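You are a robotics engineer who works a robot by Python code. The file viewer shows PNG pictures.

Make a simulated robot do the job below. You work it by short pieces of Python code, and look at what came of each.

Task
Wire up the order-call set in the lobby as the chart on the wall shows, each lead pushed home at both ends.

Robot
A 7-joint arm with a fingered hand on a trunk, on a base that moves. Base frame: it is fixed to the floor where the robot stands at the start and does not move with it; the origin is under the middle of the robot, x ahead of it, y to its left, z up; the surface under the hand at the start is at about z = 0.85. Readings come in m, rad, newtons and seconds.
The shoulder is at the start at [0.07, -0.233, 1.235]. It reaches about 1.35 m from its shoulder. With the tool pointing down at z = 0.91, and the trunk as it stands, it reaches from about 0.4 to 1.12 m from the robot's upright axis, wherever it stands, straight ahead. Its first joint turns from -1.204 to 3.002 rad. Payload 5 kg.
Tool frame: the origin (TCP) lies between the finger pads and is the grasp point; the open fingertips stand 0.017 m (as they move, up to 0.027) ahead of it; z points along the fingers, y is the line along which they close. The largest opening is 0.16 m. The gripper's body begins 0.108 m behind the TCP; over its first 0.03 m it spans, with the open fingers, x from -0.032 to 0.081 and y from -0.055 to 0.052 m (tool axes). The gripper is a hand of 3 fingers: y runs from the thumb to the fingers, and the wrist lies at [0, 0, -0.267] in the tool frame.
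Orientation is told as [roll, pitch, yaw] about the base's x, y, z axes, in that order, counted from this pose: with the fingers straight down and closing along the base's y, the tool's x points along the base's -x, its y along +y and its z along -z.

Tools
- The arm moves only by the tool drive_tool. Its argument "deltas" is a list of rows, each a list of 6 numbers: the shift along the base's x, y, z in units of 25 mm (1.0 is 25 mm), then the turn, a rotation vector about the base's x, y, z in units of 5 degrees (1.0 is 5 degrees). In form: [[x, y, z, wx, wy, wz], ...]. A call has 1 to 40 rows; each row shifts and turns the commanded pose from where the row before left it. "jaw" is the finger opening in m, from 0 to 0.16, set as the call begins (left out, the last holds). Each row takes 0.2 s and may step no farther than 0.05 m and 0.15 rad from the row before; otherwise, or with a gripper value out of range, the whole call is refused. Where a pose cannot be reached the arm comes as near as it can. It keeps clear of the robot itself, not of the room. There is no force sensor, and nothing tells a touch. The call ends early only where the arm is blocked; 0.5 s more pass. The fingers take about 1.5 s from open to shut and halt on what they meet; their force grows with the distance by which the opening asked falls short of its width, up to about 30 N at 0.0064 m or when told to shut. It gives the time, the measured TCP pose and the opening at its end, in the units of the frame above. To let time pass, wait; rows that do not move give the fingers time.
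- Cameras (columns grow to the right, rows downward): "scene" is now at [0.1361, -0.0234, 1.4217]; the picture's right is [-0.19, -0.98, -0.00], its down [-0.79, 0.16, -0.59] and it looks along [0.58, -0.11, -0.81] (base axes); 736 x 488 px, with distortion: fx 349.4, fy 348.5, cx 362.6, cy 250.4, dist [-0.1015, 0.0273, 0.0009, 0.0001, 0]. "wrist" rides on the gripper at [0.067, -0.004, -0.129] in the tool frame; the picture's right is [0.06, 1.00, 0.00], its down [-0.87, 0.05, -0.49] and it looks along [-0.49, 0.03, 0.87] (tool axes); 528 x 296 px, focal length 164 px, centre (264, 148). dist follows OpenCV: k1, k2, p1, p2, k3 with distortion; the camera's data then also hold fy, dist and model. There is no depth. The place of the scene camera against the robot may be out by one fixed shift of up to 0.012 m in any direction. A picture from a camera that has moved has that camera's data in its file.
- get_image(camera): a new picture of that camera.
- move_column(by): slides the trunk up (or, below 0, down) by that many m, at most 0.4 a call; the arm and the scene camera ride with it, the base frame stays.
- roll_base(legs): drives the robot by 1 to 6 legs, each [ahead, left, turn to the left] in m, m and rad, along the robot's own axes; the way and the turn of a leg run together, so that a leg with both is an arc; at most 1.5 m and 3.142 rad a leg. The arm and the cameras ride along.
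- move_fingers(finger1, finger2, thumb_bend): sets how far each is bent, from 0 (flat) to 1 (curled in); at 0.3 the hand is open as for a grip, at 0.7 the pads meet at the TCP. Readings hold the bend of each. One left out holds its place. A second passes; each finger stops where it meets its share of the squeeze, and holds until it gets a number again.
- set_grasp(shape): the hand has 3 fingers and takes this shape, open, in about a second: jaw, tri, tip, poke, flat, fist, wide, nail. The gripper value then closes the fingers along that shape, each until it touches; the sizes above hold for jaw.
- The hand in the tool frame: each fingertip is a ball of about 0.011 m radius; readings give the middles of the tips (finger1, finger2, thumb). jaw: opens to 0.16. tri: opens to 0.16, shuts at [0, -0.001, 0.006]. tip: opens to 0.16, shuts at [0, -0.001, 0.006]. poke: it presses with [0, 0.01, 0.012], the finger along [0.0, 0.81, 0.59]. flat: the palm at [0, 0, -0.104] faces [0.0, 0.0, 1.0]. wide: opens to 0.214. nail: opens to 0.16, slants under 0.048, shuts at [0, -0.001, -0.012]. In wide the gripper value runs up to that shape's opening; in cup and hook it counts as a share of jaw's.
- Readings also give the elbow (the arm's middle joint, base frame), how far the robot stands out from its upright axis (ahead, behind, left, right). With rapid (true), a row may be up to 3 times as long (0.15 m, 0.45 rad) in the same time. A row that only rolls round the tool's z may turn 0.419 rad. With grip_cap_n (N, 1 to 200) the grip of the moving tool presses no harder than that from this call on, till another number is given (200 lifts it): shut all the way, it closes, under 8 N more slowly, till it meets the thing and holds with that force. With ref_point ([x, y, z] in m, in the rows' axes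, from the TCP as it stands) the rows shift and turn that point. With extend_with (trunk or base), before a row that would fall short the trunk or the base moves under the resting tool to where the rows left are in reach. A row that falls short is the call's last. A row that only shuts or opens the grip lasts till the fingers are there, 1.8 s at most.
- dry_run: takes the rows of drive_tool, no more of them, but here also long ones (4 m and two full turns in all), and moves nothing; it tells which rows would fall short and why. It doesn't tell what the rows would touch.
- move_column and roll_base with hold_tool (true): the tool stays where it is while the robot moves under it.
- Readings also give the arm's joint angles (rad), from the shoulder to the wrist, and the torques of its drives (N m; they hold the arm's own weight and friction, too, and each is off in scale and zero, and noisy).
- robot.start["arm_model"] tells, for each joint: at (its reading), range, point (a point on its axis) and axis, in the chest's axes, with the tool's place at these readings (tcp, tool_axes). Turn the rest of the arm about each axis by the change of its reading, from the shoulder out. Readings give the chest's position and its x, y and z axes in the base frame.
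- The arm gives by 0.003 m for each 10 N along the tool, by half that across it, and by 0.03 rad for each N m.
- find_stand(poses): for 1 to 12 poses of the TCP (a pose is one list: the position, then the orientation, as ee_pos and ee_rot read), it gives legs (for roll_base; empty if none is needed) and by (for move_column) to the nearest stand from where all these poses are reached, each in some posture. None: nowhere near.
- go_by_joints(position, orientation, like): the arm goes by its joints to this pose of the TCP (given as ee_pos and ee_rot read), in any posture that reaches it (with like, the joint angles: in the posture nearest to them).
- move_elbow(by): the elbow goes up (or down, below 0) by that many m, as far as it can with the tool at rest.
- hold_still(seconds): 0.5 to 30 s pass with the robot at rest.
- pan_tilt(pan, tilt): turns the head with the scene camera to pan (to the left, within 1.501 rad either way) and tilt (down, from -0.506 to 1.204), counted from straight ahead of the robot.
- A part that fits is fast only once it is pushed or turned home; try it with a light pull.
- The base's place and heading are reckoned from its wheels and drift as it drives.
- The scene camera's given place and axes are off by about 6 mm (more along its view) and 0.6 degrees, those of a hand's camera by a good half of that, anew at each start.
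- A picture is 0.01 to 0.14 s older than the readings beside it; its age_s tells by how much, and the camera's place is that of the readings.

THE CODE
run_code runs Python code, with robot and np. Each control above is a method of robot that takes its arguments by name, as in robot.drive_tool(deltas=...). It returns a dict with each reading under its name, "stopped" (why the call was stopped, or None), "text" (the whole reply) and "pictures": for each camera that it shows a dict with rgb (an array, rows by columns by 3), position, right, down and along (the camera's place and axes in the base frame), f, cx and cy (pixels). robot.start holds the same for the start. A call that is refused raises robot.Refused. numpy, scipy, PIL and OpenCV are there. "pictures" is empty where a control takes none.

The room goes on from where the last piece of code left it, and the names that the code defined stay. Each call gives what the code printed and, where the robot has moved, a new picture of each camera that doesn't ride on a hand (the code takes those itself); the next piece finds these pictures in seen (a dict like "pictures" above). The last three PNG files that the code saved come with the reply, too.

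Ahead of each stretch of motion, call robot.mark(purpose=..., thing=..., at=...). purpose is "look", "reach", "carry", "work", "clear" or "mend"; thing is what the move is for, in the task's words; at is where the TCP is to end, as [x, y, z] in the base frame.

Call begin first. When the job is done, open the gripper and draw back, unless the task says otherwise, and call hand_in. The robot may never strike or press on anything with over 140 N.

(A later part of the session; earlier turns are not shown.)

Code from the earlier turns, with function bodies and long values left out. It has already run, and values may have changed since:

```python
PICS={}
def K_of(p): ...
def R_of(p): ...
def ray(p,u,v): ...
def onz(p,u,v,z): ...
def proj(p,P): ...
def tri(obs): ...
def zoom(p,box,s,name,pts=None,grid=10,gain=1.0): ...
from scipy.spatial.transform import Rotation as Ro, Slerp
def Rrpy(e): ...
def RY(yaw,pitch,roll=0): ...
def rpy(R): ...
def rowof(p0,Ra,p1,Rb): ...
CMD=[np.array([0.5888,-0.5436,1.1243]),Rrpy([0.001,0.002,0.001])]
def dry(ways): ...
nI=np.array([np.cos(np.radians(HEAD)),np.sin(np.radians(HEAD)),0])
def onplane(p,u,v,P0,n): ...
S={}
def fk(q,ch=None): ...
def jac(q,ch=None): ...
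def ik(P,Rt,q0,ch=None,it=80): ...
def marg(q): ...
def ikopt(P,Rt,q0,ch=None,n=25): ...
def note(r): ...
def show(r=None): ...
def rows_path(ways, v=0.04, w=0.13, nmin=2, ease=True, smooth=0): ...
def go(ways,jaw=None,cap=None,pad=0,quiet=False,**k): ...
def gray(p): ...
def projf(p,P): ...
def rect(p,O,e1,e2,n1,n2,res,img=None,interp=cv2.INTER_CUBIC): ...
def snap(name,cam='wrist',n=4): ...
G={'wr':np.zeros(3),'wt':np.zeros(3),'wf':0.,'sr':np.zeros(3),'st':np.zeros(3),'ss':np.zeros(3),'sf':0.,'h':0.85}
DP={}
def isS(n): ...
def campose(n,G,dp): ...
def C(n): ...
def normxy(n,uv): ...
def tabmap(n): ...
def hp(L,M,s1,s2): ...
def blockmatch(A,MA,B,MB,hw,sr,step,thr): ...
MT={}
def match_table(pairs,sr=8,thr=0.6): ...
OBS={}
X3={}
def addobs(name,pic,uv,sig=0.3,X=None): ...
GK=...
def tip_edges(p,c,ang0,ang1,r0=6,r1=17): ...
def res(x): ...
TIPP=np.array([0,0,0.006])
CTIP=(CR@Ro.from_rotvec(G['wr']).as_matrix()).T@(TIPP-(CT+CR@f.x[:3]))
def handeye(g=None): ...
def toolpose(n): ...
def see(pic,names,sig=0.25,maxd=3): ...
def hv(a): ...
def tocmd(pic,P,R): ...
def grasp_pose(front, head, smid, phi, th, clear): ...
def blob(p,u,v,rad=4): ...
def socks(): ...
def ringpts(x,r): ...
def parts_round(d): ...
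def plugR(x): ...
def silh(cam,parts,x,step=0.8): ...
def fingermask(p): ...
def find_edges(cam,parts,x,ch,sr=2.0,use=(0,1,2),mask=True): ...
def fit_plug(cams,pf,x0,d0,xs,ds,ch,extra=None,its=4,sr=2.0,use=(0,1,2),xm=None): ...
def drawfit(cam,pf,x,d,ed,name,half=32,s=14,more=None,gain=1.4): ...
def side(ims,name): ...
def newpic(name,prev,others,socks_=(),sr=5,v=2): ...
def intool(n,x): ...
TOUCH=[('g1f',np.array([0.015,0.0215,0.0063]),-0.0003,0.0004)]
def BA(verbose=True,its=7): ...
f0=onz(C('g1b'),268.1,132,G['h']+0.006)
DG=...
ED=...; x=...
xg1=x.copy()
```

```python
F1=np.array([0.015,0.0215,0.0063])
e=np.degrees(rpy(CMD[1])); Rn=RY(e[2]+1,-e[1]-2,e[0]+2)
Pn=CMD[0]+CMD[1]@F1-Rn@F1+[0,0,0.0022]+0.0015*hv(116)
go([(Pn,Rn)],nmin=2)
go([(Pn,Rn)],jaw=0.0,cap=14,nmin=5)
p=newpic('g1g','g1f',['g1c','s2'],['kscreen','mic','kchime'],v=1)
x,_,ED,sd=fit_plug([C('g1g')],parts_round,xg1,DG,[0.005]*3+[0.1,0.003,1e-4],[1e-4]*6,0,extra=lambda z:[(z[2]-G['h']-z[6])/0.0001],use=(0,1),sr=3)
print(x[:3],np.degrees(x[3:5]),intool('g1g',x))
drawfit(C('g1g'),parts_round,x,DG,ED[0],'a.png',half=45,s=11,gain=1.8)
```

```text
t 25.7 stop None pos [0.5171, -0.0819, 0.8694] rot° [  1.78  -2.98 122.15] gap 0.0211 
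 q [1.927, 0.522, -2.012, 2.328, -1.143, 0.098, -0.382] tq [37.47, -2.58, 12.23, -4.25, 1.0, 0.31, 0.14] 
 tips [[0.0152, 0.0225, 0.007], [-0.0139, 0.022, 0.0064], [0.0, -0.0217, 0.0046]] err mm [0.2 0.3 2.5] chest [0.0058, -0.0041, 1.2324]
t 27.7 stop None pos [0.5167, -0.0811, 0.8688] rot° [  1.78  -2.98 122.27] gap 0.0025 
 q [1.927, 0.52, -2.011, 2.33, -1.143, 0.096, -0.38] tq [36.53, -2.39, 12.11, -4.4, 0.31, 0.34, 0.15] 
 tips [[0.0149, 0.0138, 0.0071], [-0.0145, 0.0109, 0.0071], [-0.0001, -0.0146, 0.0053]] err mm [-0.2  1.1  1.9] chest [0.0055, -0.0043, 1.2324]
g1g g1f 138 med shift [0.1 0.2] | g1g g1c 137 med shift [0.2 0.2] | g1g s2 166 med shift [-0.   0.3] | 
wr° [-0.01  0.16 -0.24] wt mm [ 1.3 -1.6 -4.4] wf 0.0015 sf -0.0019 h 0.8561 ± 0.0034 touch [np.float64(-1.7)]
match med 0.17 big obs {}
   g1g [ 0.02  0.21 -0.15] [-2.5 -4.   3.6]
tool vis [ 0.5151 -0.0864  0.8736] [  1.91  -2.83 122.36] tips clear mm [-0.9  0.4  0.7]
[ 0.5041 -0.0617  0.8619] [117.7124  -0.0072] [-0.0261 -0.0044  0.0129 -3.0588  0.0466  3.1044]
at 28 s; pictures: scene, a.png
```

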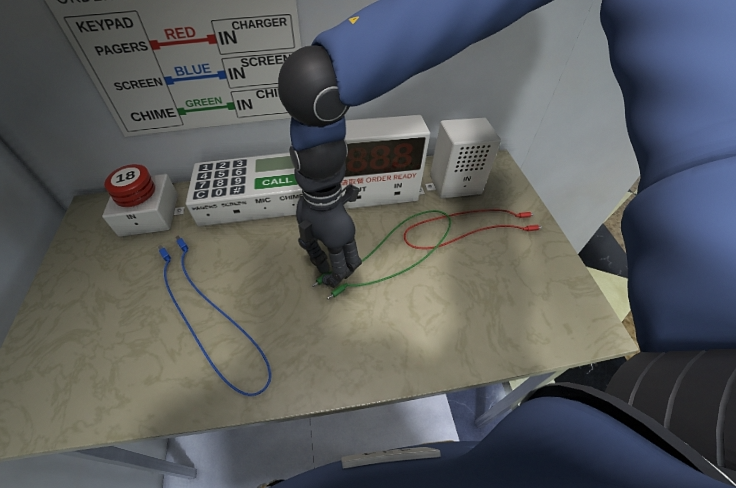

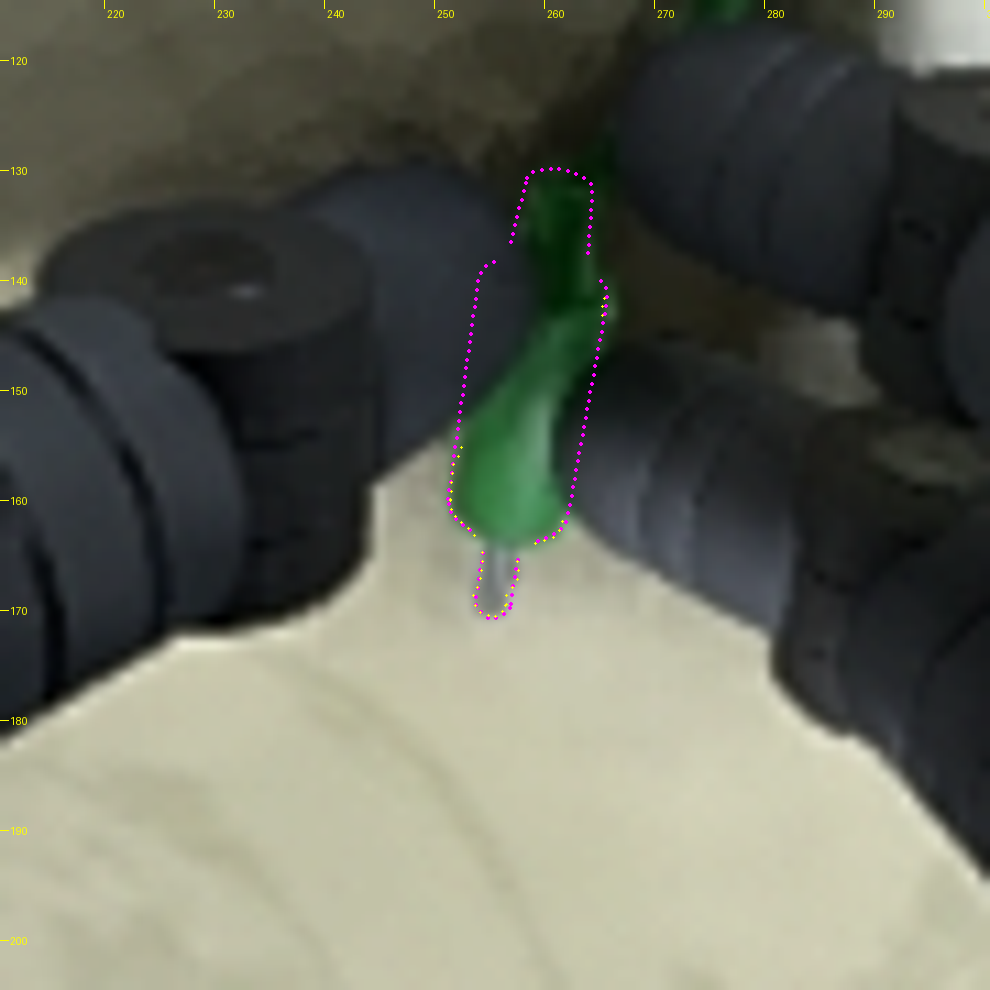

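```python
HREF={}
def BA(verbose=True,its=8):
    names=sorted({n for k in MT for n in k}|{k[1] for k in OBS},key=lambda n:list(PICS).index(n)); pn=sorted(X3)
    for n in names: HREF[n]=C(n)['position'][2]-G['h']; 
    x0=np.concatenate([np.atleast_1d(G[k]) for k,_,_ in GK]+[DP.get(n,np.zeros(6)) for n in names]+[X3[n] for n in pn]); ng=sum(k[1] for k in GK)
    ci={n:ng+6*i for i,n in enumerate(names)}; pi={n:ng+6*len(names)+3*i for i,n in enumerate(pn)}
    def unp(x):
        g={};o=0
        for k,l,_ in GK: g[k]=x[o:o+l].copy() if l>1 else x[o]; o+=l
        return g
    def blocks(x,only=None,base=None):
        g=unp(x); out={}
        if only is None: cp={n:campose(n,g,x[ci[n]:ci[n]+6]) for n in names}
        else:
            cp=dict(base)
            if only in ci: cp[only]=campose(only,g,x[ci[only]:ci[only]+6])
        def hit(n,xy):
            R,t,fs=cp[n]; d=xy@R[:,:2].T/fs+R[:,2]; return t[:2]+d[:,:2]*((g['h']-t[2])/d[:,2:3])
        for (a,b),(xa,xb,sig) in MT.items():
            if only is None or only in(a,b):
                k=(HREF[a]+HREF[b])/(cp[a][1][2]+cp[b][1][2]-2*g['h'])
                out[('m',a,b)]=(k*(hit(a,xa)-hit(b,xb))/sig[:,None]).ravel()
        for (nm,n),(xy,sig,_) in OBS.items():
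            if only is None or only in(nm,n):
                R,t,fs=cp[n]; c=(x[pi[nm]:pi[nm]+3]-t)@R; out[('o',nm,n)]=(c[:2]/c[2]*fs-xy)*PICS[n]['f']/sig
        Rc,tc=handeye(g)
        for n,T,cl,sg in TOUCH:
            if only is None or only==n:
                R,t,_=cp[n]; out[('t',n)]=np.array([((R@Rc.T@(T-tc)+t)[2]-0.011-g['h']-cl)/sg,0])
        if only is None: out[('he',)]=np.r_[(Rc.T@(TIPP-tc)-CTIP)/[0.0003,0.0003,0.0006],0]
        return out,cp
    N=len(x0); Cov=np.diag(np.concatenate([np.full(l,s) for _,l,s in GK]+[np.r_[np.full(3,np.radians(0.1)),np.full(3,0.0007 if not isS(n) else 0.001)] for n in names]+[np.full(3,0.1) for n in pn])**2)
    for a in names:
        for b in names:
            if isS(a) or isS(b): continue
            if (a=='w0')!=(b=='w0'): continue
            d2=(np.linalg.norm(PICS[a]['position']-PICS[b]['position'])/0.6)**2+(Ro.from_matrix(PICS[a]['_R'].T@PICS[b]['_R']).magnitude()/1.8)**2
            k=np.exp(-d2/2); Cov[ci[a]:ci[a]+6,ci[b]:ci[b]+6]+=k*np.diag(np.r_[np.full(3,np.radians(0.2)),np.full(3,0.003)]**2)
    Pinv=np.linalg.inv(Cov)
    pmean=np.r_[np.zeros(ng-1),0.85,np.zeros(6*len(names)),np.concatenate([X3[n] for n in pn]) if pn else []]
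    x=x0.copy(); own=[None]*ng+[n for n in names for _ in range(6)]+[n for n in pn for _ in range(3)]
    for it in range(its):
        b,cp=blocks(x); ks=list(b); off=np.r_[0,np.cumsum([len(b[k]) for k in ks])]; oi={k:off[i] for i,k in enumerate(ks)}; r=np.concatenate([b[k] for k in ks])
        J=np.zeros((len(r),N))
        for j in range(N):
            xx=x.copy();xx[j]+=1e-7
            for k,v in blocks(xx,own[j],cp)[0].items(): J[oi[k]:oi[k]+len(v),j]=(v-b[k])/1e-7
        rn=np.repeat(np.linalg.norm(r.reshape(-1,2),axis=1),2); w=1/(1+(rn/(1.5 if it>1 else 8))**2); w[-4-2*len(TOUCH):]=1
        Hs=J.T@(J*w[:,None])+Pinv; dx=-np.linalg.solve(Hs,J.T@(w*r)+Pinv@(x-pmean)); x=x+dx
        if np.abs(dx).max()<3e-5 and it>2: break
    G.update(unp(x))
    for n in names: DP[n]=x[ci[n]:ci[n]+6].copy()
    for n in pn: X3[n]=x[pi[n]:pi[n]+3].copy()
    sd=np.sqrt(np.diag(np.linalg.inv(Hs))); b,_=blocks(x)
    if verbose:
        print('wr°',np.round(np.degrees(G['wr']),2),'wt mm',np.round(G['wt']*1e3,1),'wf',round(G['wf'],4),'sf',round(G['sf'],4),'h',round(G['h'],4),'±',round(sd[ng-1],4),'touch',[round(float(v[0]),1) for k,v in b.items() if k[0]=='t'])
        print('match med',np.round(np.median(np.abs(np.concatenate([v for k,v in b.items() if k[0]=='m']))),2),'big obs',{k[1:]:np.round(v,1).tolist() for k,v in b.items() if k[0]=='o' and np.abs(v).max()>2.5})
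        for n in names[-int(verbose):]: print('  ',n,np.round(np.degrees(DP[n][:3]),2),np.round(DP[n][3:]*1e3,1))
TOUCH=[('g1f',np.array([0.015,0.0215,0.0063]),-0.0003,0.01)]
BA(14); socks(); print(G['st'],G['ss'])
f0=onz(C('g1b'),268.1,132,G['h']+0.006)
x,DG,ED,sd=fit_plug([C(n) for n in ['g1a','g1b','g1c']],parts_round,[*f0,np.radians(114.6),0,0],DG*1.02,[0.005]*3+[0.1,0.01,1e-4],[0.001,0.003,0.0004,0.002,0.001,0.002],0,extra=lambda z:[(z[2]-G['h']-z[6])/0.0002],its=5)
print(x[:3],np.degrees(x[3:5]),DG*1e3)
for n,uv in [('g1f',(259.5,159.5)),('g1g',(256.3,161.5))]:
    f0=onz(C(n),*uv,G['h']+DG[0])
    x,_,ED,sd=fit_plug([C(n)],parts_round,[*f0,np.radians(117),0,0],DG,[0.005]*3+[0.1,0.003,1e-4],[1e-4]*6,0,extra=lambda z:[(z[2]-G['h']-z[6])/0.0001],use=(0,1),sr=3)
    pv,Rv=toolpose(n); T=PICS[n]['tips']@Rv.T+pv
    print(n,x[:3],np.degrees(x[3:5]),intool(n,x),'\n tips in plug frame mm',np.round((T-x[:3])@plugR(x)*1e3,1).tolist(),'clear',np.round((T[:,2]-0.011-G['h'])*1e3,1))
```

```text
wr° [ 0.05  0.29 -0.24] wt mm [ 1.  -1.2 -5.6] wf 0.0013 sf -0.0016 h 0.8483 ± 0.0028 touch [0.2]
match med 0.17 big obs {}
   s0 [-0.01 -0.   -0.  ] [-0.1 -0.   0.1]
   w0 [-0.06 -0.    0.03] [-0.4  1.   0.5]
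   s1 [0.04 0.02 0.01] [ 0.1  0.2 -0.5]
   s2 [-0.03  0.01 -0.01] [0.1 0.1 0.2]
   g1a [-0.05 -0.   -0.04] [ 0.  -2.1 -0.9]
   s4 [-0.   -0.01  0.  ] [-0.  -0.3  0.3]
   g1b [ 0.14  0.14 -0.07] [ 0.6 -0.6 -1.2]
   s5 [-0.01 -0.   -0.01] [-0.1  0.1  0.1]
   g1c [ 0.08  0.07 -0.08] [ 0.1 -1.2 -0.5]
   g1d [ 0.03  0.05 -0.13] [ 0.4 -0.5 -1. ]
   g1e [ 0.05  0.14 -0.05] [ 0.6 -1.5 -0.2]
   g1f [ 0.11  0.06 -0.08] [-0.2 -0.7 -0.9]
   g1g [-0.03  0.09 -0.16] [ 0.  -0.6 -1.5]
charger [0.7497 0.2947 0.8811] over table 0.0327 along n 0.6979 along L 0.4023
pagers [0.7249 0.137  0.8843] over table 0.036 along n 0.6967 along L 0.2426
kscreen [0.7166 0.0755 0.8844] over table 0.036 along n 0.6976 along L 0.1805
mic [0.7081 0.0138 0.8844] over table 0.0361 along n 0.6983 along L 0.1183
kchime [ 0.7    -0.0476  0.8841] over table 0.0357 along n 0.6993 along L 0.0564
sout [ 0.6808 -0.1906  0.8841] over table 0.0357 along n 0.7015 along L -0.0879
screen [ 0.6665 -0.279   0.8863] over table 0.038 along n 0.7005 along L -0.1774
chime [ 0.6433 -0.4391  0.8878] over table 0.0394 along n 0.7012 along L -0.3392
[-0.0013  0.002  -0.0051] [0.0008 0.0013 0.0032]
[ 0.5063 -0.0607  0.8543] [114.6975   0.0167] [ 5.9667 24.9332  1.78   13.7608  3.2545 10.6739]
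g1f [ 0.5039 -0.0609  0.8542] [115.8281  -0.0076] [-0.0268 -0.0012  0.0169 -3.0475  0.0881  3.1352] 
 tips in plug frame mm [[-44.8, 18.1, 6.2], [-15.9, 21.8, 9.2], [-25.4, -24.8, 9.2]] clear [1.  4.1 4.1]
g1g [ 0.5056 -0.056   0.8542] [117.7059  -0.0124] [-0.0284 -0.0044  0.0156 -3.0597  0.0479  3.1061] 
 tips in plug frame mm [[-45.0, 14.4, 6.9], [-15.5, 13.8, 8.3], [-27.8, -12.8, 8.5]] clear [1.8 3.2 3.4]
at 28 s; pictures: none, as the robot has not moved
```

```python
TOUCH=[]
def grasp_pose(front,head,smid,phi,th,clear,roll=1.5,lat=0.0):
    R=RY(head+phi,th,roll); M=np.array(front)-smid*hv(head)+lat*hv(head+90)
    P=M-R@np.array([-0.0075,-0.0005,0.006])
    low=min((R@np.array(t))[2] for t in([0.015,0.017,0.0062],[0,-0.018,0.0053],[-0.015,0.017,0.0062]))-0.011
    P[2]=G['h']+clear-low
    return P,R
xg1=x.copy()
P,R=grasp_pose(x[:3],np.degrees(x[3]),0.0145,8,3,0.004); Pc,Rc=tocmd('g1g',P,R); print(P,Pc)
robot.mark(purpose='mend',thing='green lead plug',at=list(Pc))
go([(CMD[0],CMD[1])],jaw=0.02,nmin=2,quiet=True)
go([(CMD[0]+[0,0,0.004],CMD[1]),(Pc,Rc)],v=0.005,pad=1)
p=newpic('g1h','g1g',['g1c','s2'],['kscreen','mic','kchime'],v=1)
def ontable(n,x0,pf,d,ch,use=(0,1,2),sr=3,rz=None):
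    rz=d[0] if rz is None else rz
    x0=np.array(x0,float); x0[2]=G['h']+rz
    x,_,ED,sd=fit_plug([C(k) for k in np.atleast_1d(n)],pf,x0,d,[0.005]*3+[0.1,0.003,1e-4],[1e-5]*len(d),ch,extra=lambda z:[(z[2]-G['h']-rz)/0.0001],use=use,sr=sr,its=5)
    k=np.atleast_1d(n)[-1]; pv,Rv=toolpose(k); T=PICS[k]['tips']@Rv.T+pv
    print('plug',x[:3],np.round(np.degrees(x[3]),1),'tips in plug frame mm',np.round((T-x[:3])@plugR(x)*1e3,1).tolist())
    return x,ED[-1]
x,ed=ontable('g1h',xg1,parts_round,DG,0,sr=4)
drawfit(C('g1h'),parts_round,x,DG,ed,'a.png',half=45,s=11,gain=1.8)
```

```text
[ 0.5167 -0.0754  0.8699] [ 0.5156 -0.0743  0.8692]
t 31.9 stop None pos [0.5141, -0.0744, 0.8693] rot° [  1.43  -3.09 125.65] gap 0.021 
 q [1.927, 0.503, -2.014, 2.332, -1.133, 0.091, -0.424] tq [39.84, -2.73, 12.99, -3.84, -0.12, 0.7, 0.18] 
 tips [[0.015, 0.0207, 0.006], [-0.0148, 0.0203, 0.0055], [-0.0001, -0.0224, 0.0042]] err mm [-1.5 -0.1  0.1] chest [0.0055, -0.0036, 1.2343]
g1h g1g 153 med shift [ 1.2 -1.5] | g1h g1c 124 med shift [ 1.1 -1.5] | g1h s2 169 med shift [ 1.2 -1.5] | 
wr° [ 0.05  0.29 -0.24] wt mm [ 1.  -1.2 -5.6] wf 0.0013 sf -0.0015 h 0.8483 ± 0.0028 touch []
match med 0.17 big obs {}
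   g1h [ 0.11  0.09 -0.15] [ 1.  -1.3 -1.6]
tool vis [ 0.5152 -0.0752  0.8682] [  1.53  -3.04 125.76] tips clear mm [2.6 4.7 4.1]
plug [ 0.5028 -0.0566  0.8542] 123.0 tips in plug frame mm [[-38.0, 19.8, 7.7], [-8.3, 20.8, 9.8], [-20.9, -22.5, 9.1]]
at 32 s; pictures: scene, a.png
```

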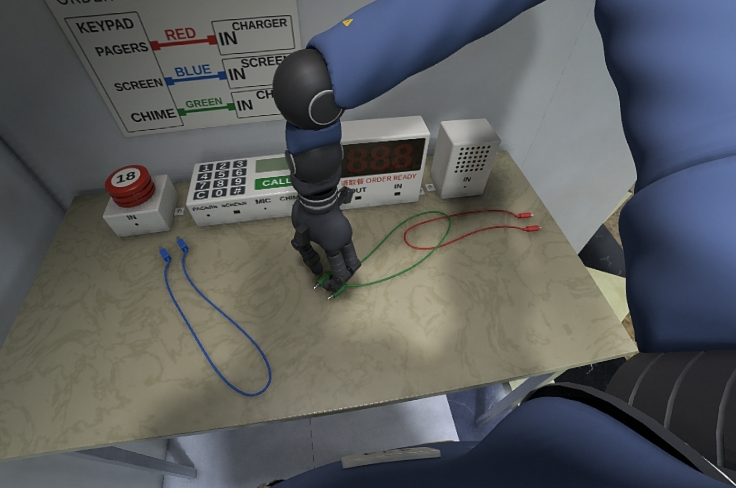

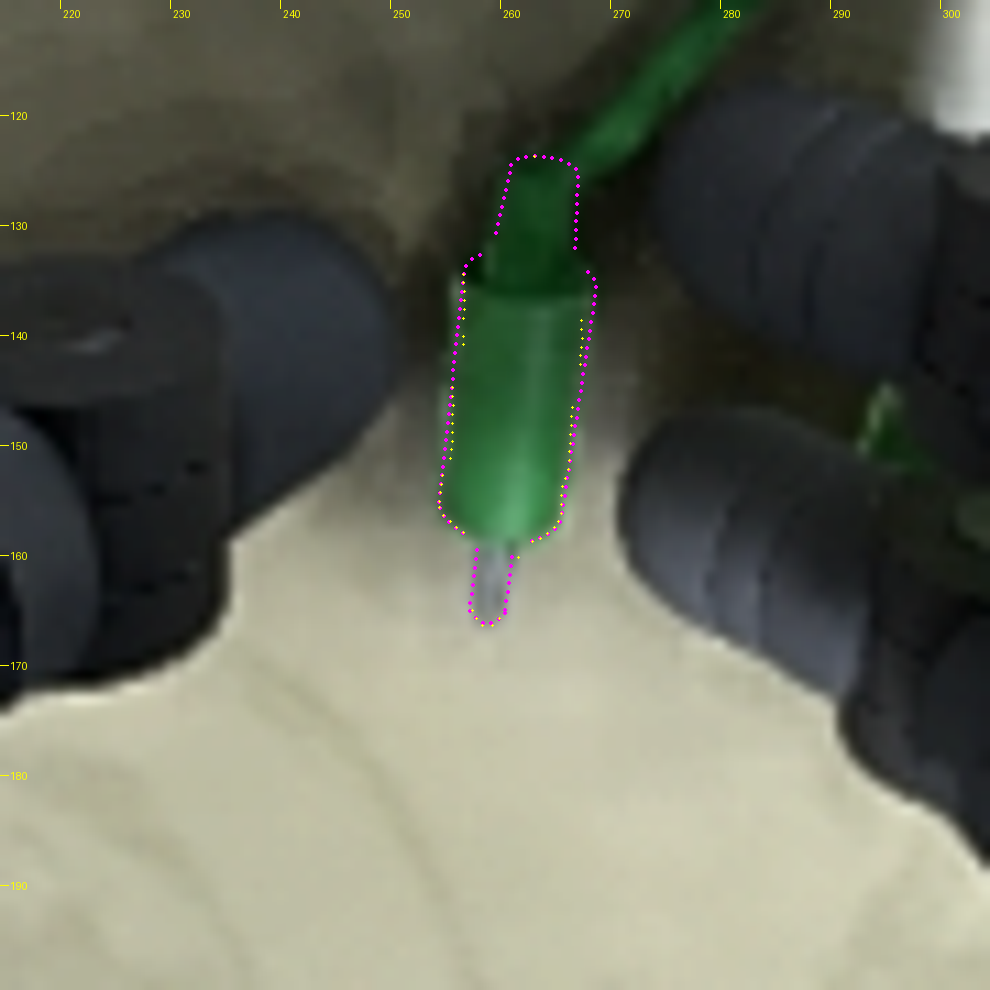

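```python
xg1=x.copy()
P,R=grasp_pose(x[:3],np.degrees(x[3]),0.0145,7,2.5,-0.001,roll=1.8); Pc,Rc=tocmd('g1h',P,R); print(P,Pc)
go([(Pc,Rc)],nmin=2,pad=1)
p=newpic('g1i','g1h',['g1c','s2'],['kscreen','mic','kchime'],v=1)
x,ed=ontable('g1i',xg1,parts_round,DG,0,sr=3)
drawfit(C('g1i'),parts_round,x,DG,ed,'a.png',half=45,s=11,gain=1.8)
```

```text
[ 0.5155 -0.0749  0.8646] [ 0.5151 -0.0741  0.8657]
t 32.9 stop None pos [0.5171, -0.074, 0.8694] rot° [  1.43  -2.52 129.83] gap 0.0206 
 q [1.929, 0.492, -2.018, 2.327, -1.14, 0.091, -0.487] tq [34.24, -4.76, 11.35, -2.2, 1.33, 1.32, 0.17] 
 tips [[0.015, 0.0207, 0.006], [-0.0148, 0.0203, 0.0055], [0.0002, -0.0197, 0.0035]] err mm [2.  0.1 3.7] chest [0.0051, -0.0039, 1.2344]
g1i g1h 162 med shift [-1.6  1.5] | g1i g1c 122 med shift [-1.4  2.1] | g1i s2 165 med shift [-1.8  1.7] | 
wr° [ 0.05  0.29 -0.23] wt mm [ 1.  -1.2 -5.6] wf 0.0016 sf -0.0015 h 0.8483 ± 0.0028 touch []
match med 0.17 big obs {}
   g1i [ 0.07  0.02 -0.06] [-0.2 -0.4 -0.9]
tool vis [ 0.5169 -0.0755  0.8675] [  1.53  -2.46 129.67] tips clear mm [2.1 3.9 4.2]
plug [ 0.5029 -0.0569  0.8543] 123.2 tips in plug frame mm [[-40.3, 17.6, 7.2], [-10.7, 20.6, 8.9], [-21.1, -20.9, 9.2]]
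at 33 s; pictures: scene, a.png
```

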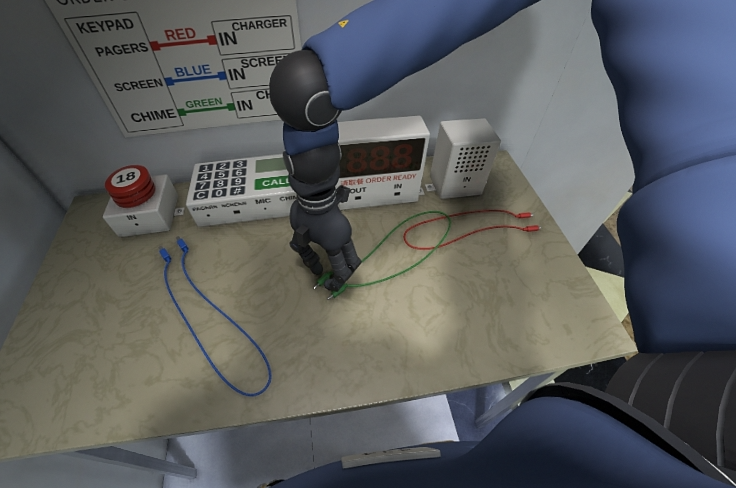

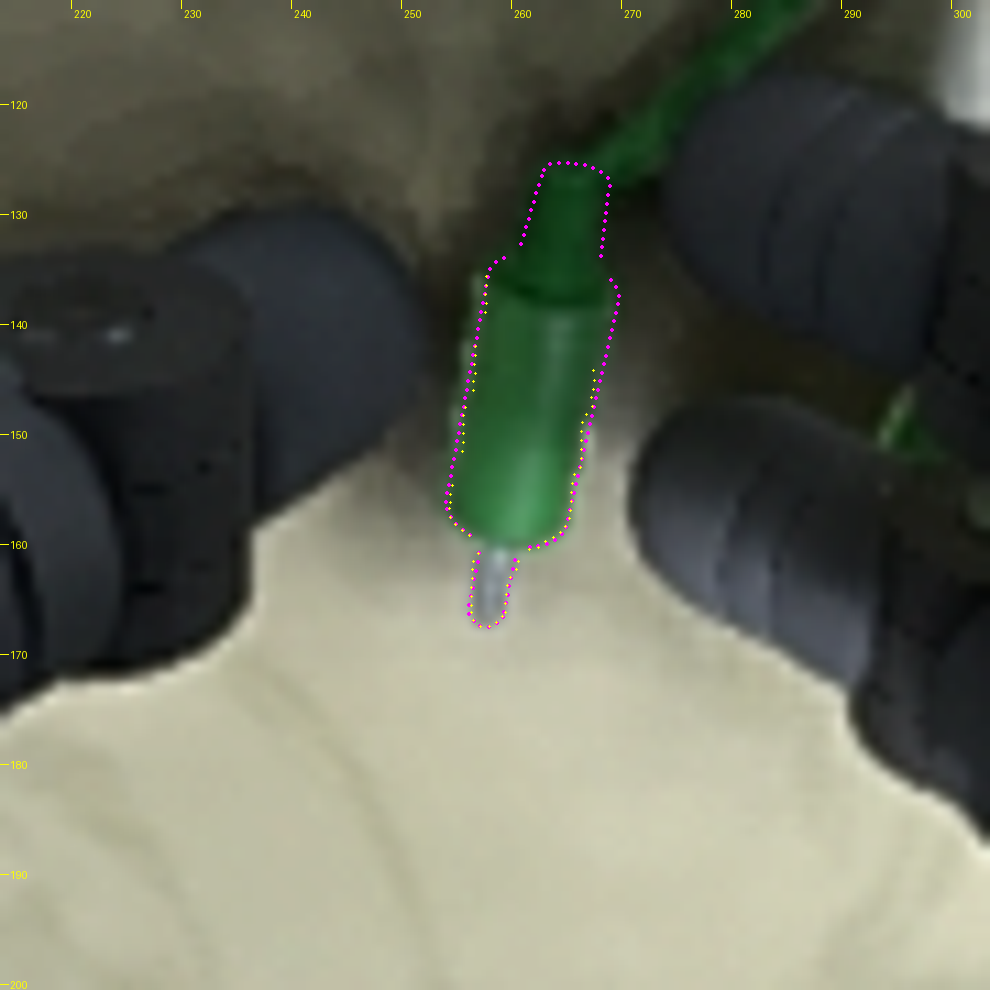

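```python
xg1=x.copy()
robot.mark(purpose='reach',thing='green lead plug',at=list(CMD[0]))
go([(CMD[0]+[0,0,0.002],CMD[1])],nmin=1,quiet=True)
go([(CMD[0],CMD[1])],jaw=0.0,cap=16,nmin=3)
p=newpic('g1j','g1i',['g1c','s2'],['kscreen','mic','kchime'],v=0)
x,ed=ontable('g1j',xg1,parts_round,DG,0,sr=3,use=(0,1))
i1=drawfit(C('g1j'),parts_round,x,DG,ed,None,half=40,s=11,gain=1.8)
xin=intool('g1j',x); print(xin)
robot.mark(purpose='carry',thing='green lead plug',at=list(S['chime']-0.06*nI))
go([(CMD[0]+[0,0,0.025],CMD[1])],v=0.008,pad=1)
p=newpic('g1k','g1j',['g1c','s2'],['kscreen','mic','kchime'],v=0)
def camtool(n):
    p=dict(C(n)); Rc,tc=handeye(); p.update(position=tc,right=Rc[:,0],down=Rc[:,1],along=Rc[:,2]); return p
i2=drawfit(camtool('g1k'),parts_round,xin,DG,None,None,half=40,s=11,gain=1.8)
side([i1,i2],'a.png')
sp=snap('s7','scene'); zoom(sp,(290,230,380,310),12,'b.png',gain=1.3)
```

```text
t 35.3 stop None pos [0.5142, -0.0739, 0.8708] rot° [  1.72  -2.52 129.83] gap 0.0008 
 q [1.93, 0.49, -2.014, 2.327, -1.141, 0.098, -0.487] tq [36.99, -2.55, 11.21, -4.72, 0.42, 0.21, 0.24] 
 tips [[0.0154, 0.0083, 0.0071], [-0.0148, 0.0106, 0.0064], [-0.0002, -0.0162, 0.0046]] err mm [-0.9  0.2  3.1] chest [0.0037, -0.0038, 1.2344]
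g1j g1i 186 med shift [ 0.1 -2.4] | g1j g1c 113 med shift [ 0.1 -2.7] | g1j s2 187 med shift [ 0.1 -2.3] | 
tool vis [ 0.5152 -0.0749  0.8691] [  1.85  -2.54 129.8 ] tips clear mm [2.2 4.3 4.6]
plug [ 0.5016 -0.0562  0.8544] 131.4 tips in plug frame mm [[-37.9, 11.1, 7.3], [-7.7, 12.5, 9.4], [-23.1, -13.9, 9.6]]
[-0.0224 -0.002   0.0157  3.1144  0.0452  3.1106]
t 37.2 stop None pos [0.5158, -0.0728, 0.8933] rot° [  1.66  -2.64 129.83] gap 0.0 
 q [1.96, 0.503, -1.988, 2.335, -1.154, 0.141, -0.482] tq [39.77, -2.9, 13.73, -4.78, 0.17, 0.55, 0.24] 
 tips [[0.0158, 0.0029, 0.0046], [-0.0158, 0.0038, 0.0039], [0.0008, -0.008, 0.0035]] err mm [0.7 1.3 0.6] chest [0.0045, -0.004, 1.2348]
g1k g1j 197 med shift [0. 1.] | g1k g1c 129 med shift [-0.   1.1] | g1k s2 212 med shift [-0.  1.] | 
tool vis [ 0.5161 -0.075   0.8916] [  1.78  -2.65 129.82] tips clear mm [27.  29.2 28.4]
at 37 s; pictures: scene, a.png, b.png
```

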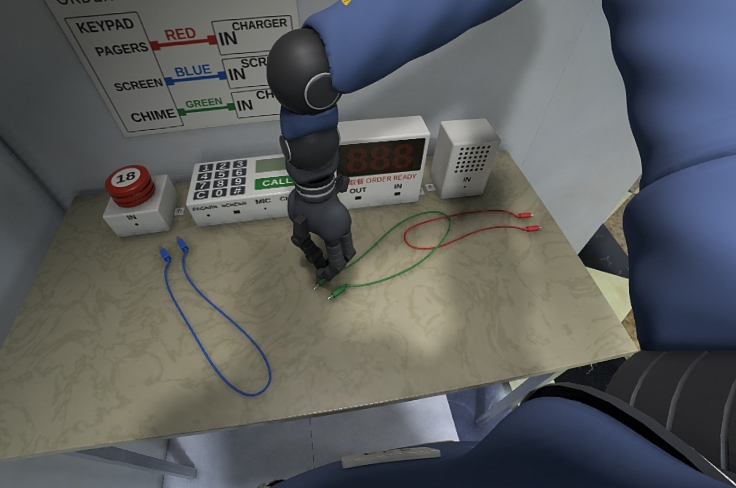

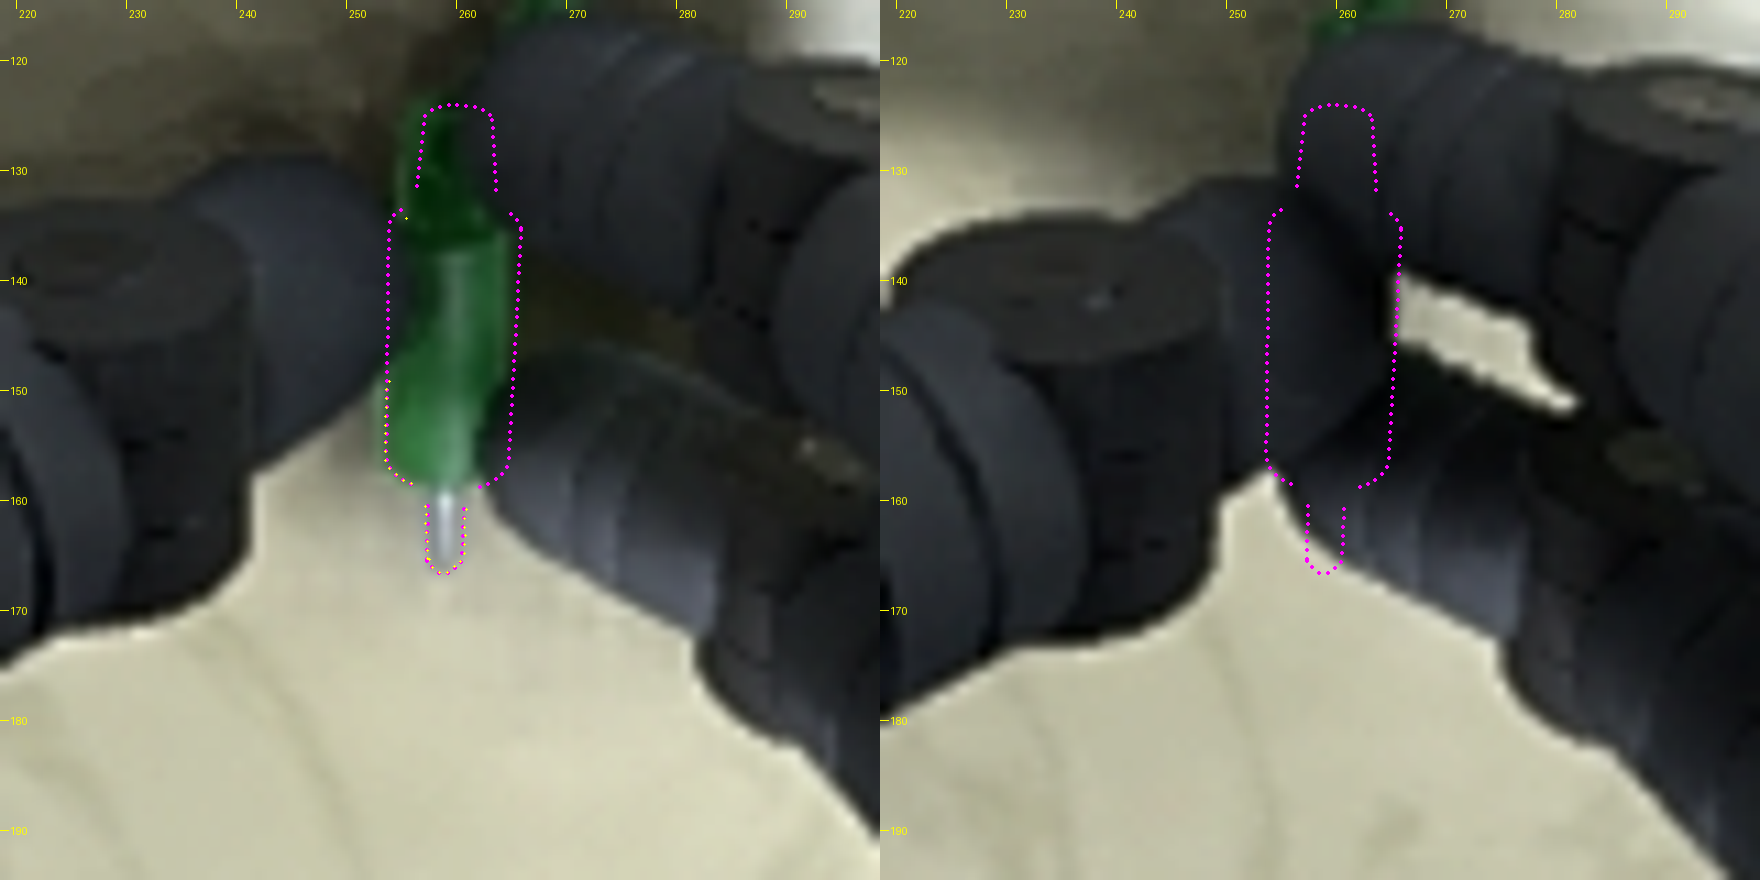

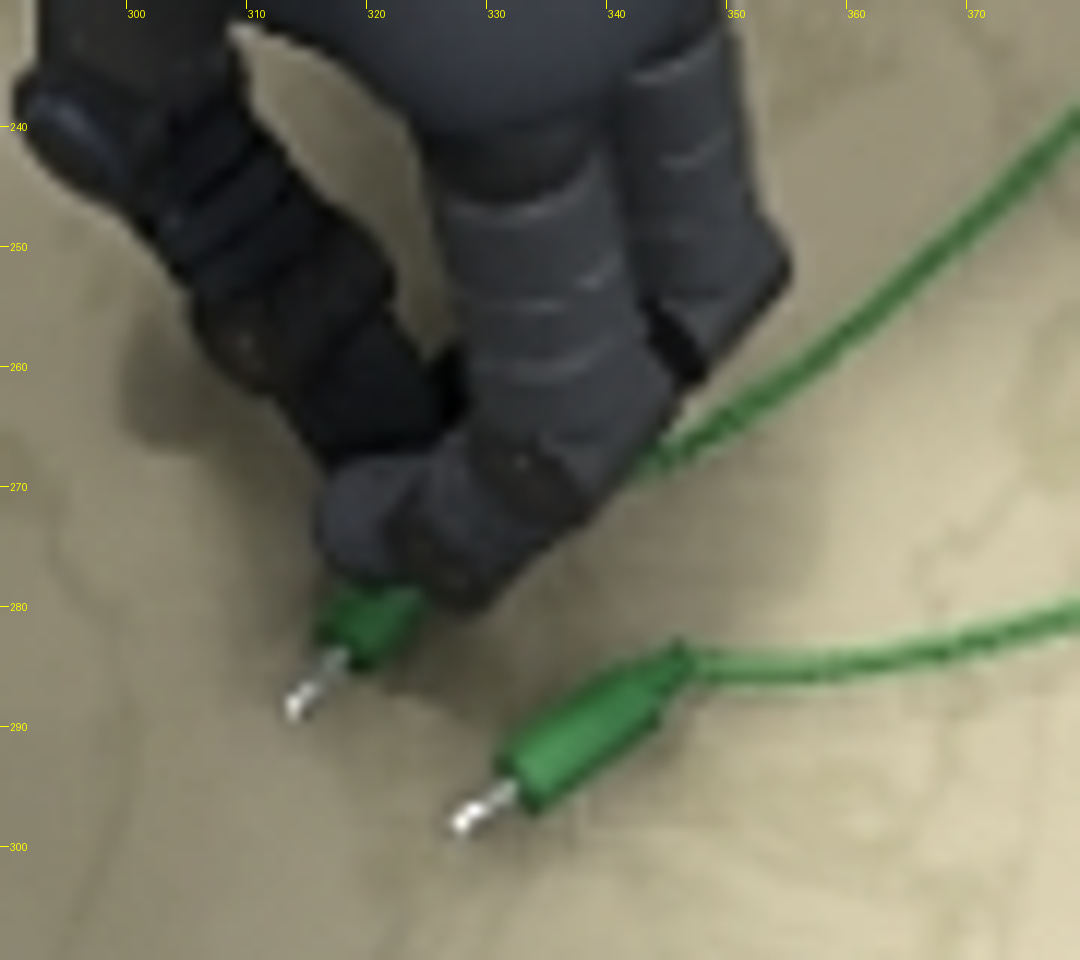

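```python
robot.mark(purpose='mend',thing='green lead plug',at=list(CMD[0]-[0,0,0.04]))
r=note(robot.set_grasp(shape='nail')); show()
go([(CMD[0]+[0,0,-0.006],CMD[1])],jaw=0.022,nmin=6)
p=newpic('g1l','g1k',['g1c','s2'],['kscreen','mic','kchime'],v=0)
zoom(p,(0,0,528,296),3,'w.png',grid=50,gain=1.5)
zoom(p,(200,95,330,195),10,'a.png',gain=2,pts=proj(camtool('g1l'),p['tips']))
sp=snap('s8','scene'); zoom(sp,(280,220,380,310),12,'b.png',gain=1.5)
```

```text
t 38.1 stop None pos [0.5157, -0.0727, 0.8932] rot° [  1.66  -2.64 129.83] gap 0.1596 
 q [1.96, 0.503, -1.988, 2.335, -1.154, 0.14, -0.482] tq [40.13, -2.71, 13.25, -4.97, 0.18, 0.63, 0.27] 
 tips [[0.0153, 0.0853, 0.0081], [-0.0148, 0.0833, 0.0087], [0.0001, -0.0863, 0.007]] err mm [0.6 1.4 0.5] chest [0.0044, -0.004, 1.2348]
t 41.9 stop None pos [0.5152, -0.0741, 0.8871] rot° [  1.66  -2.64 129.83] gap 0.0214 
 q [1.955, 0.496, -2.004, 2.335, -1.143, 0.126, -0.482] tq [40.57, -2.18, 14.1, -4.29, 0.09, 0.77, 0.2] 
 tips [[0.0155, 0.0208, -0.0121], [-0.0147, 0.0209, -0.0117], [0.0004, -0.0224, -0.014]] err mm [0.1 0.  0.4] chest [0.0052, -0.0033, 1.2364]
g1l g1k 131 med shift [-1.   0.3] | g1l g1c 113 med shift [-1.   0.5] | g1l s2 149 med shift [-1.   0.5] | 
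tool vis [ 0.5152 -0.0752  0.8864] [  1.8   -2.59 129.84] tips clear mm [38.8 39.8 40. ]
at 42 s; pictures: scene, w.png, a.png, b.png
```

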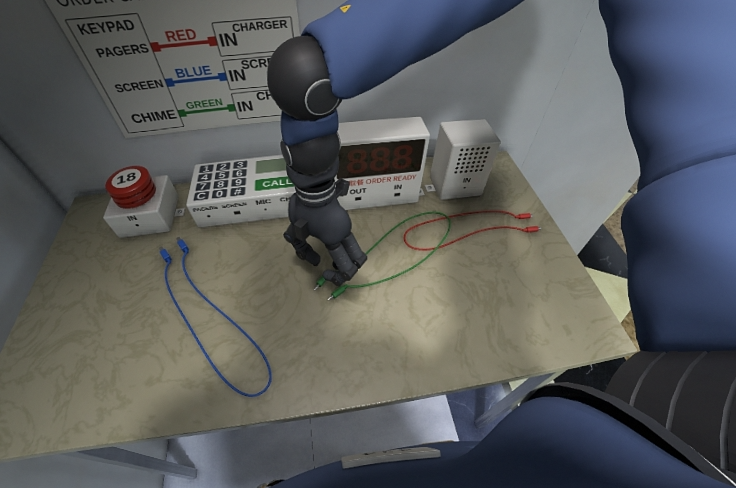

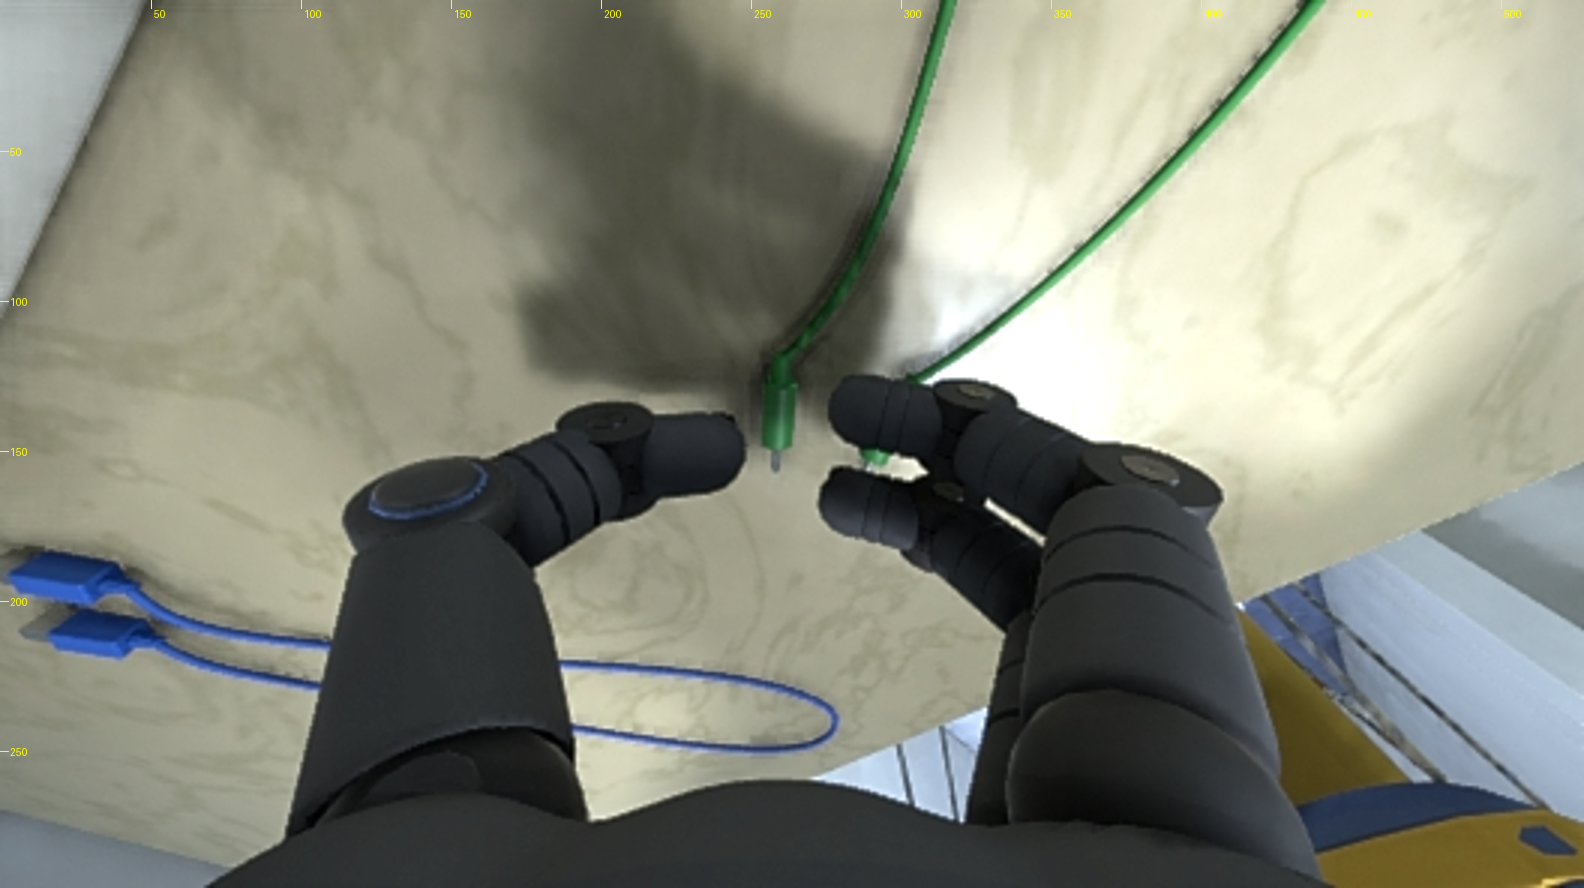

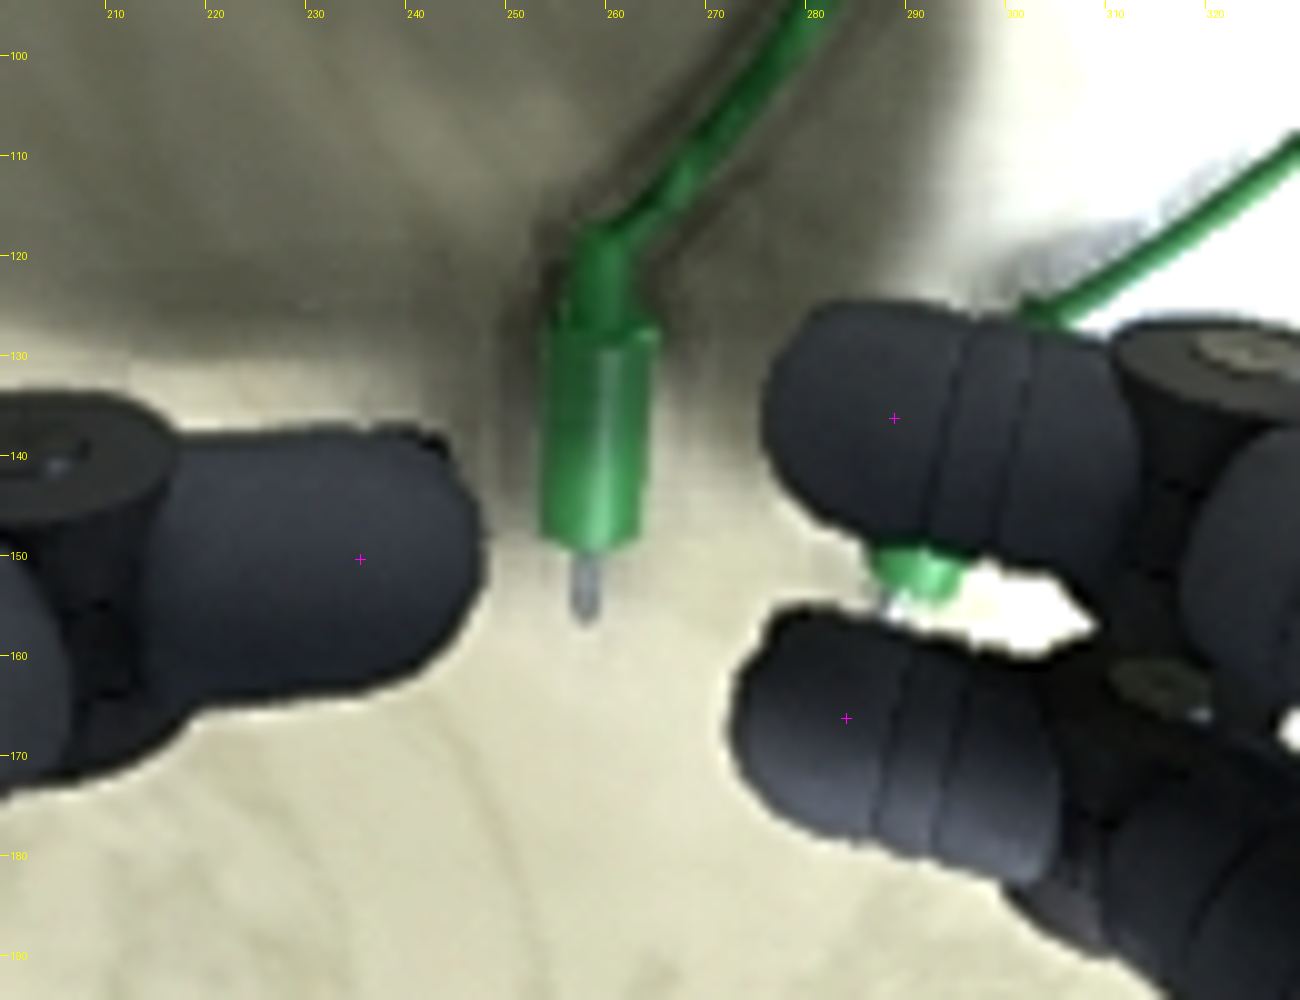

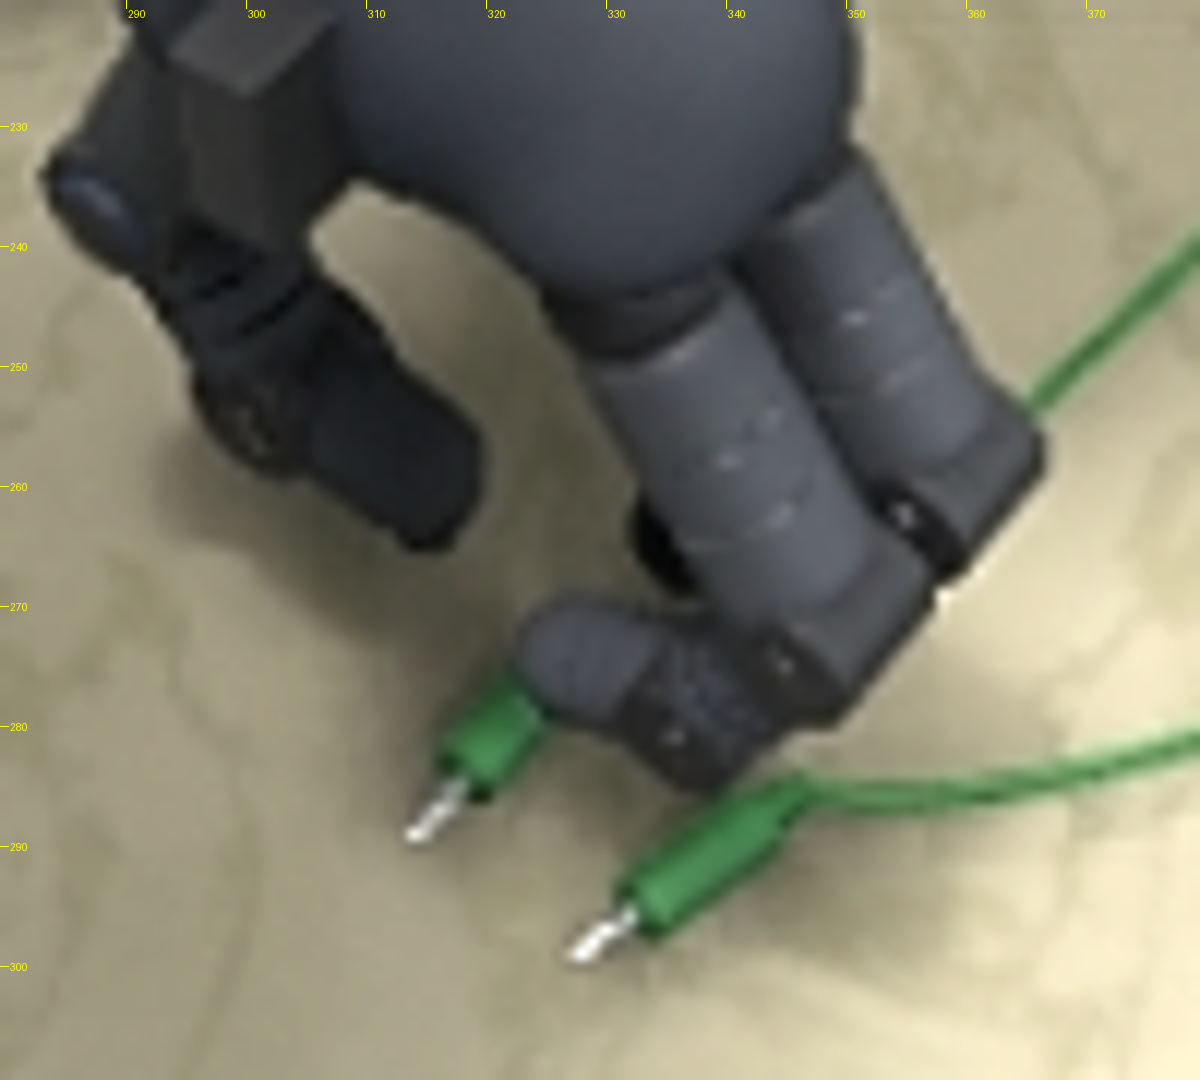

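```python
def newscene(name,others=('s2',),sr=6):
    p=snap(name,'scene'); match_table([(name,n) for n in others],sr=sr)
    for k in [k for k in MT if k[0]==name and isS(k[1])]:
        xa,xb,s=MT[k]; i=np.arange(0,len(s),3); MT[k]=(xa[i],xb[i],s[i])
    return p
for k in list(MT):
    if any(n in k for n in ['g1d','g1e','g1f','g1g','g1h','g1i','g1j','s4','s5']): del MT[k]
for k in list(OBS):
    if k[1] in ['g1d','g1e','g1f','g1g','g1h','g1i','g1j']: del OBS[k]
newscene('s8'); BA(2)
f0=onz(C('g1l'),258.4,147.5,G['h']+0.006)
x,ed=ontable('g1l',[*f0,np.radians(130),0,0],parts_round,DG,0); xg1=x.copy()
f0=onz(C('s8'),332.5,294.7,G['h']+0.006)
x2,_,ED,sd=fit_plug([C('s8')],parts_round,[*f0,np.radians(116),0,0],DG,[0.005]*3+[0.1,0.003,1e-4],[1e-5]*6,0,extra=lambda z:[(z[2]-G['h']-0.006)/0.0001],use=(0,2))
print('g2',x2[:3],np.degrees(x2[3]),'in g1 frame',np.round((np.array([x2[:3],x2[:3]-0.025*plugR(x2)[:,0]])-x[:3])@plugR(x)*1e3,1))
side([drawfit(C('g1l'),parts_round,x,DG,ed,None,half=35,s=12),drawfit(C('s8'),parts_round,x2,DG,ED[0],None,half=30,s=14,more=proj(C('s8'),[x[:3],x[:3]+0.014*plugR(x)[:,0]]))],'a.png')
```

```text
s8 s2 713 med shift [ 0.1 -0.1] | 
wr° [ 0.02  0.27 -0.23] wt mm [ 1.  -1.3 -5.6] wf 0.0019 sf -0.0014 h 0.8479 ± 0.0029 touch []
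match med 0.17 big obs {}
   g1l [ 0.07  0.   -0.13] [ 1.4 -0.7  0.1]
   s8 [-0.02  0.   -0.01] [ 0.1 -0.1  0.4]
plug [ 0.5027 -0.0562  0.8539] 130.2 tips in plug frame mm [[-38.3, 22.9, 44.2], [-8.1, 22.9, 45.2], [-23.5, -20.4, 45.4]]
g2 [ 0.4703 -0.0771  0.8539] 115.00330562668191 in g1 frame [[  4.9  38.3   0. ]
 [-19.2  44.9   0. ]]
at 42 s; pictures: a.png
```

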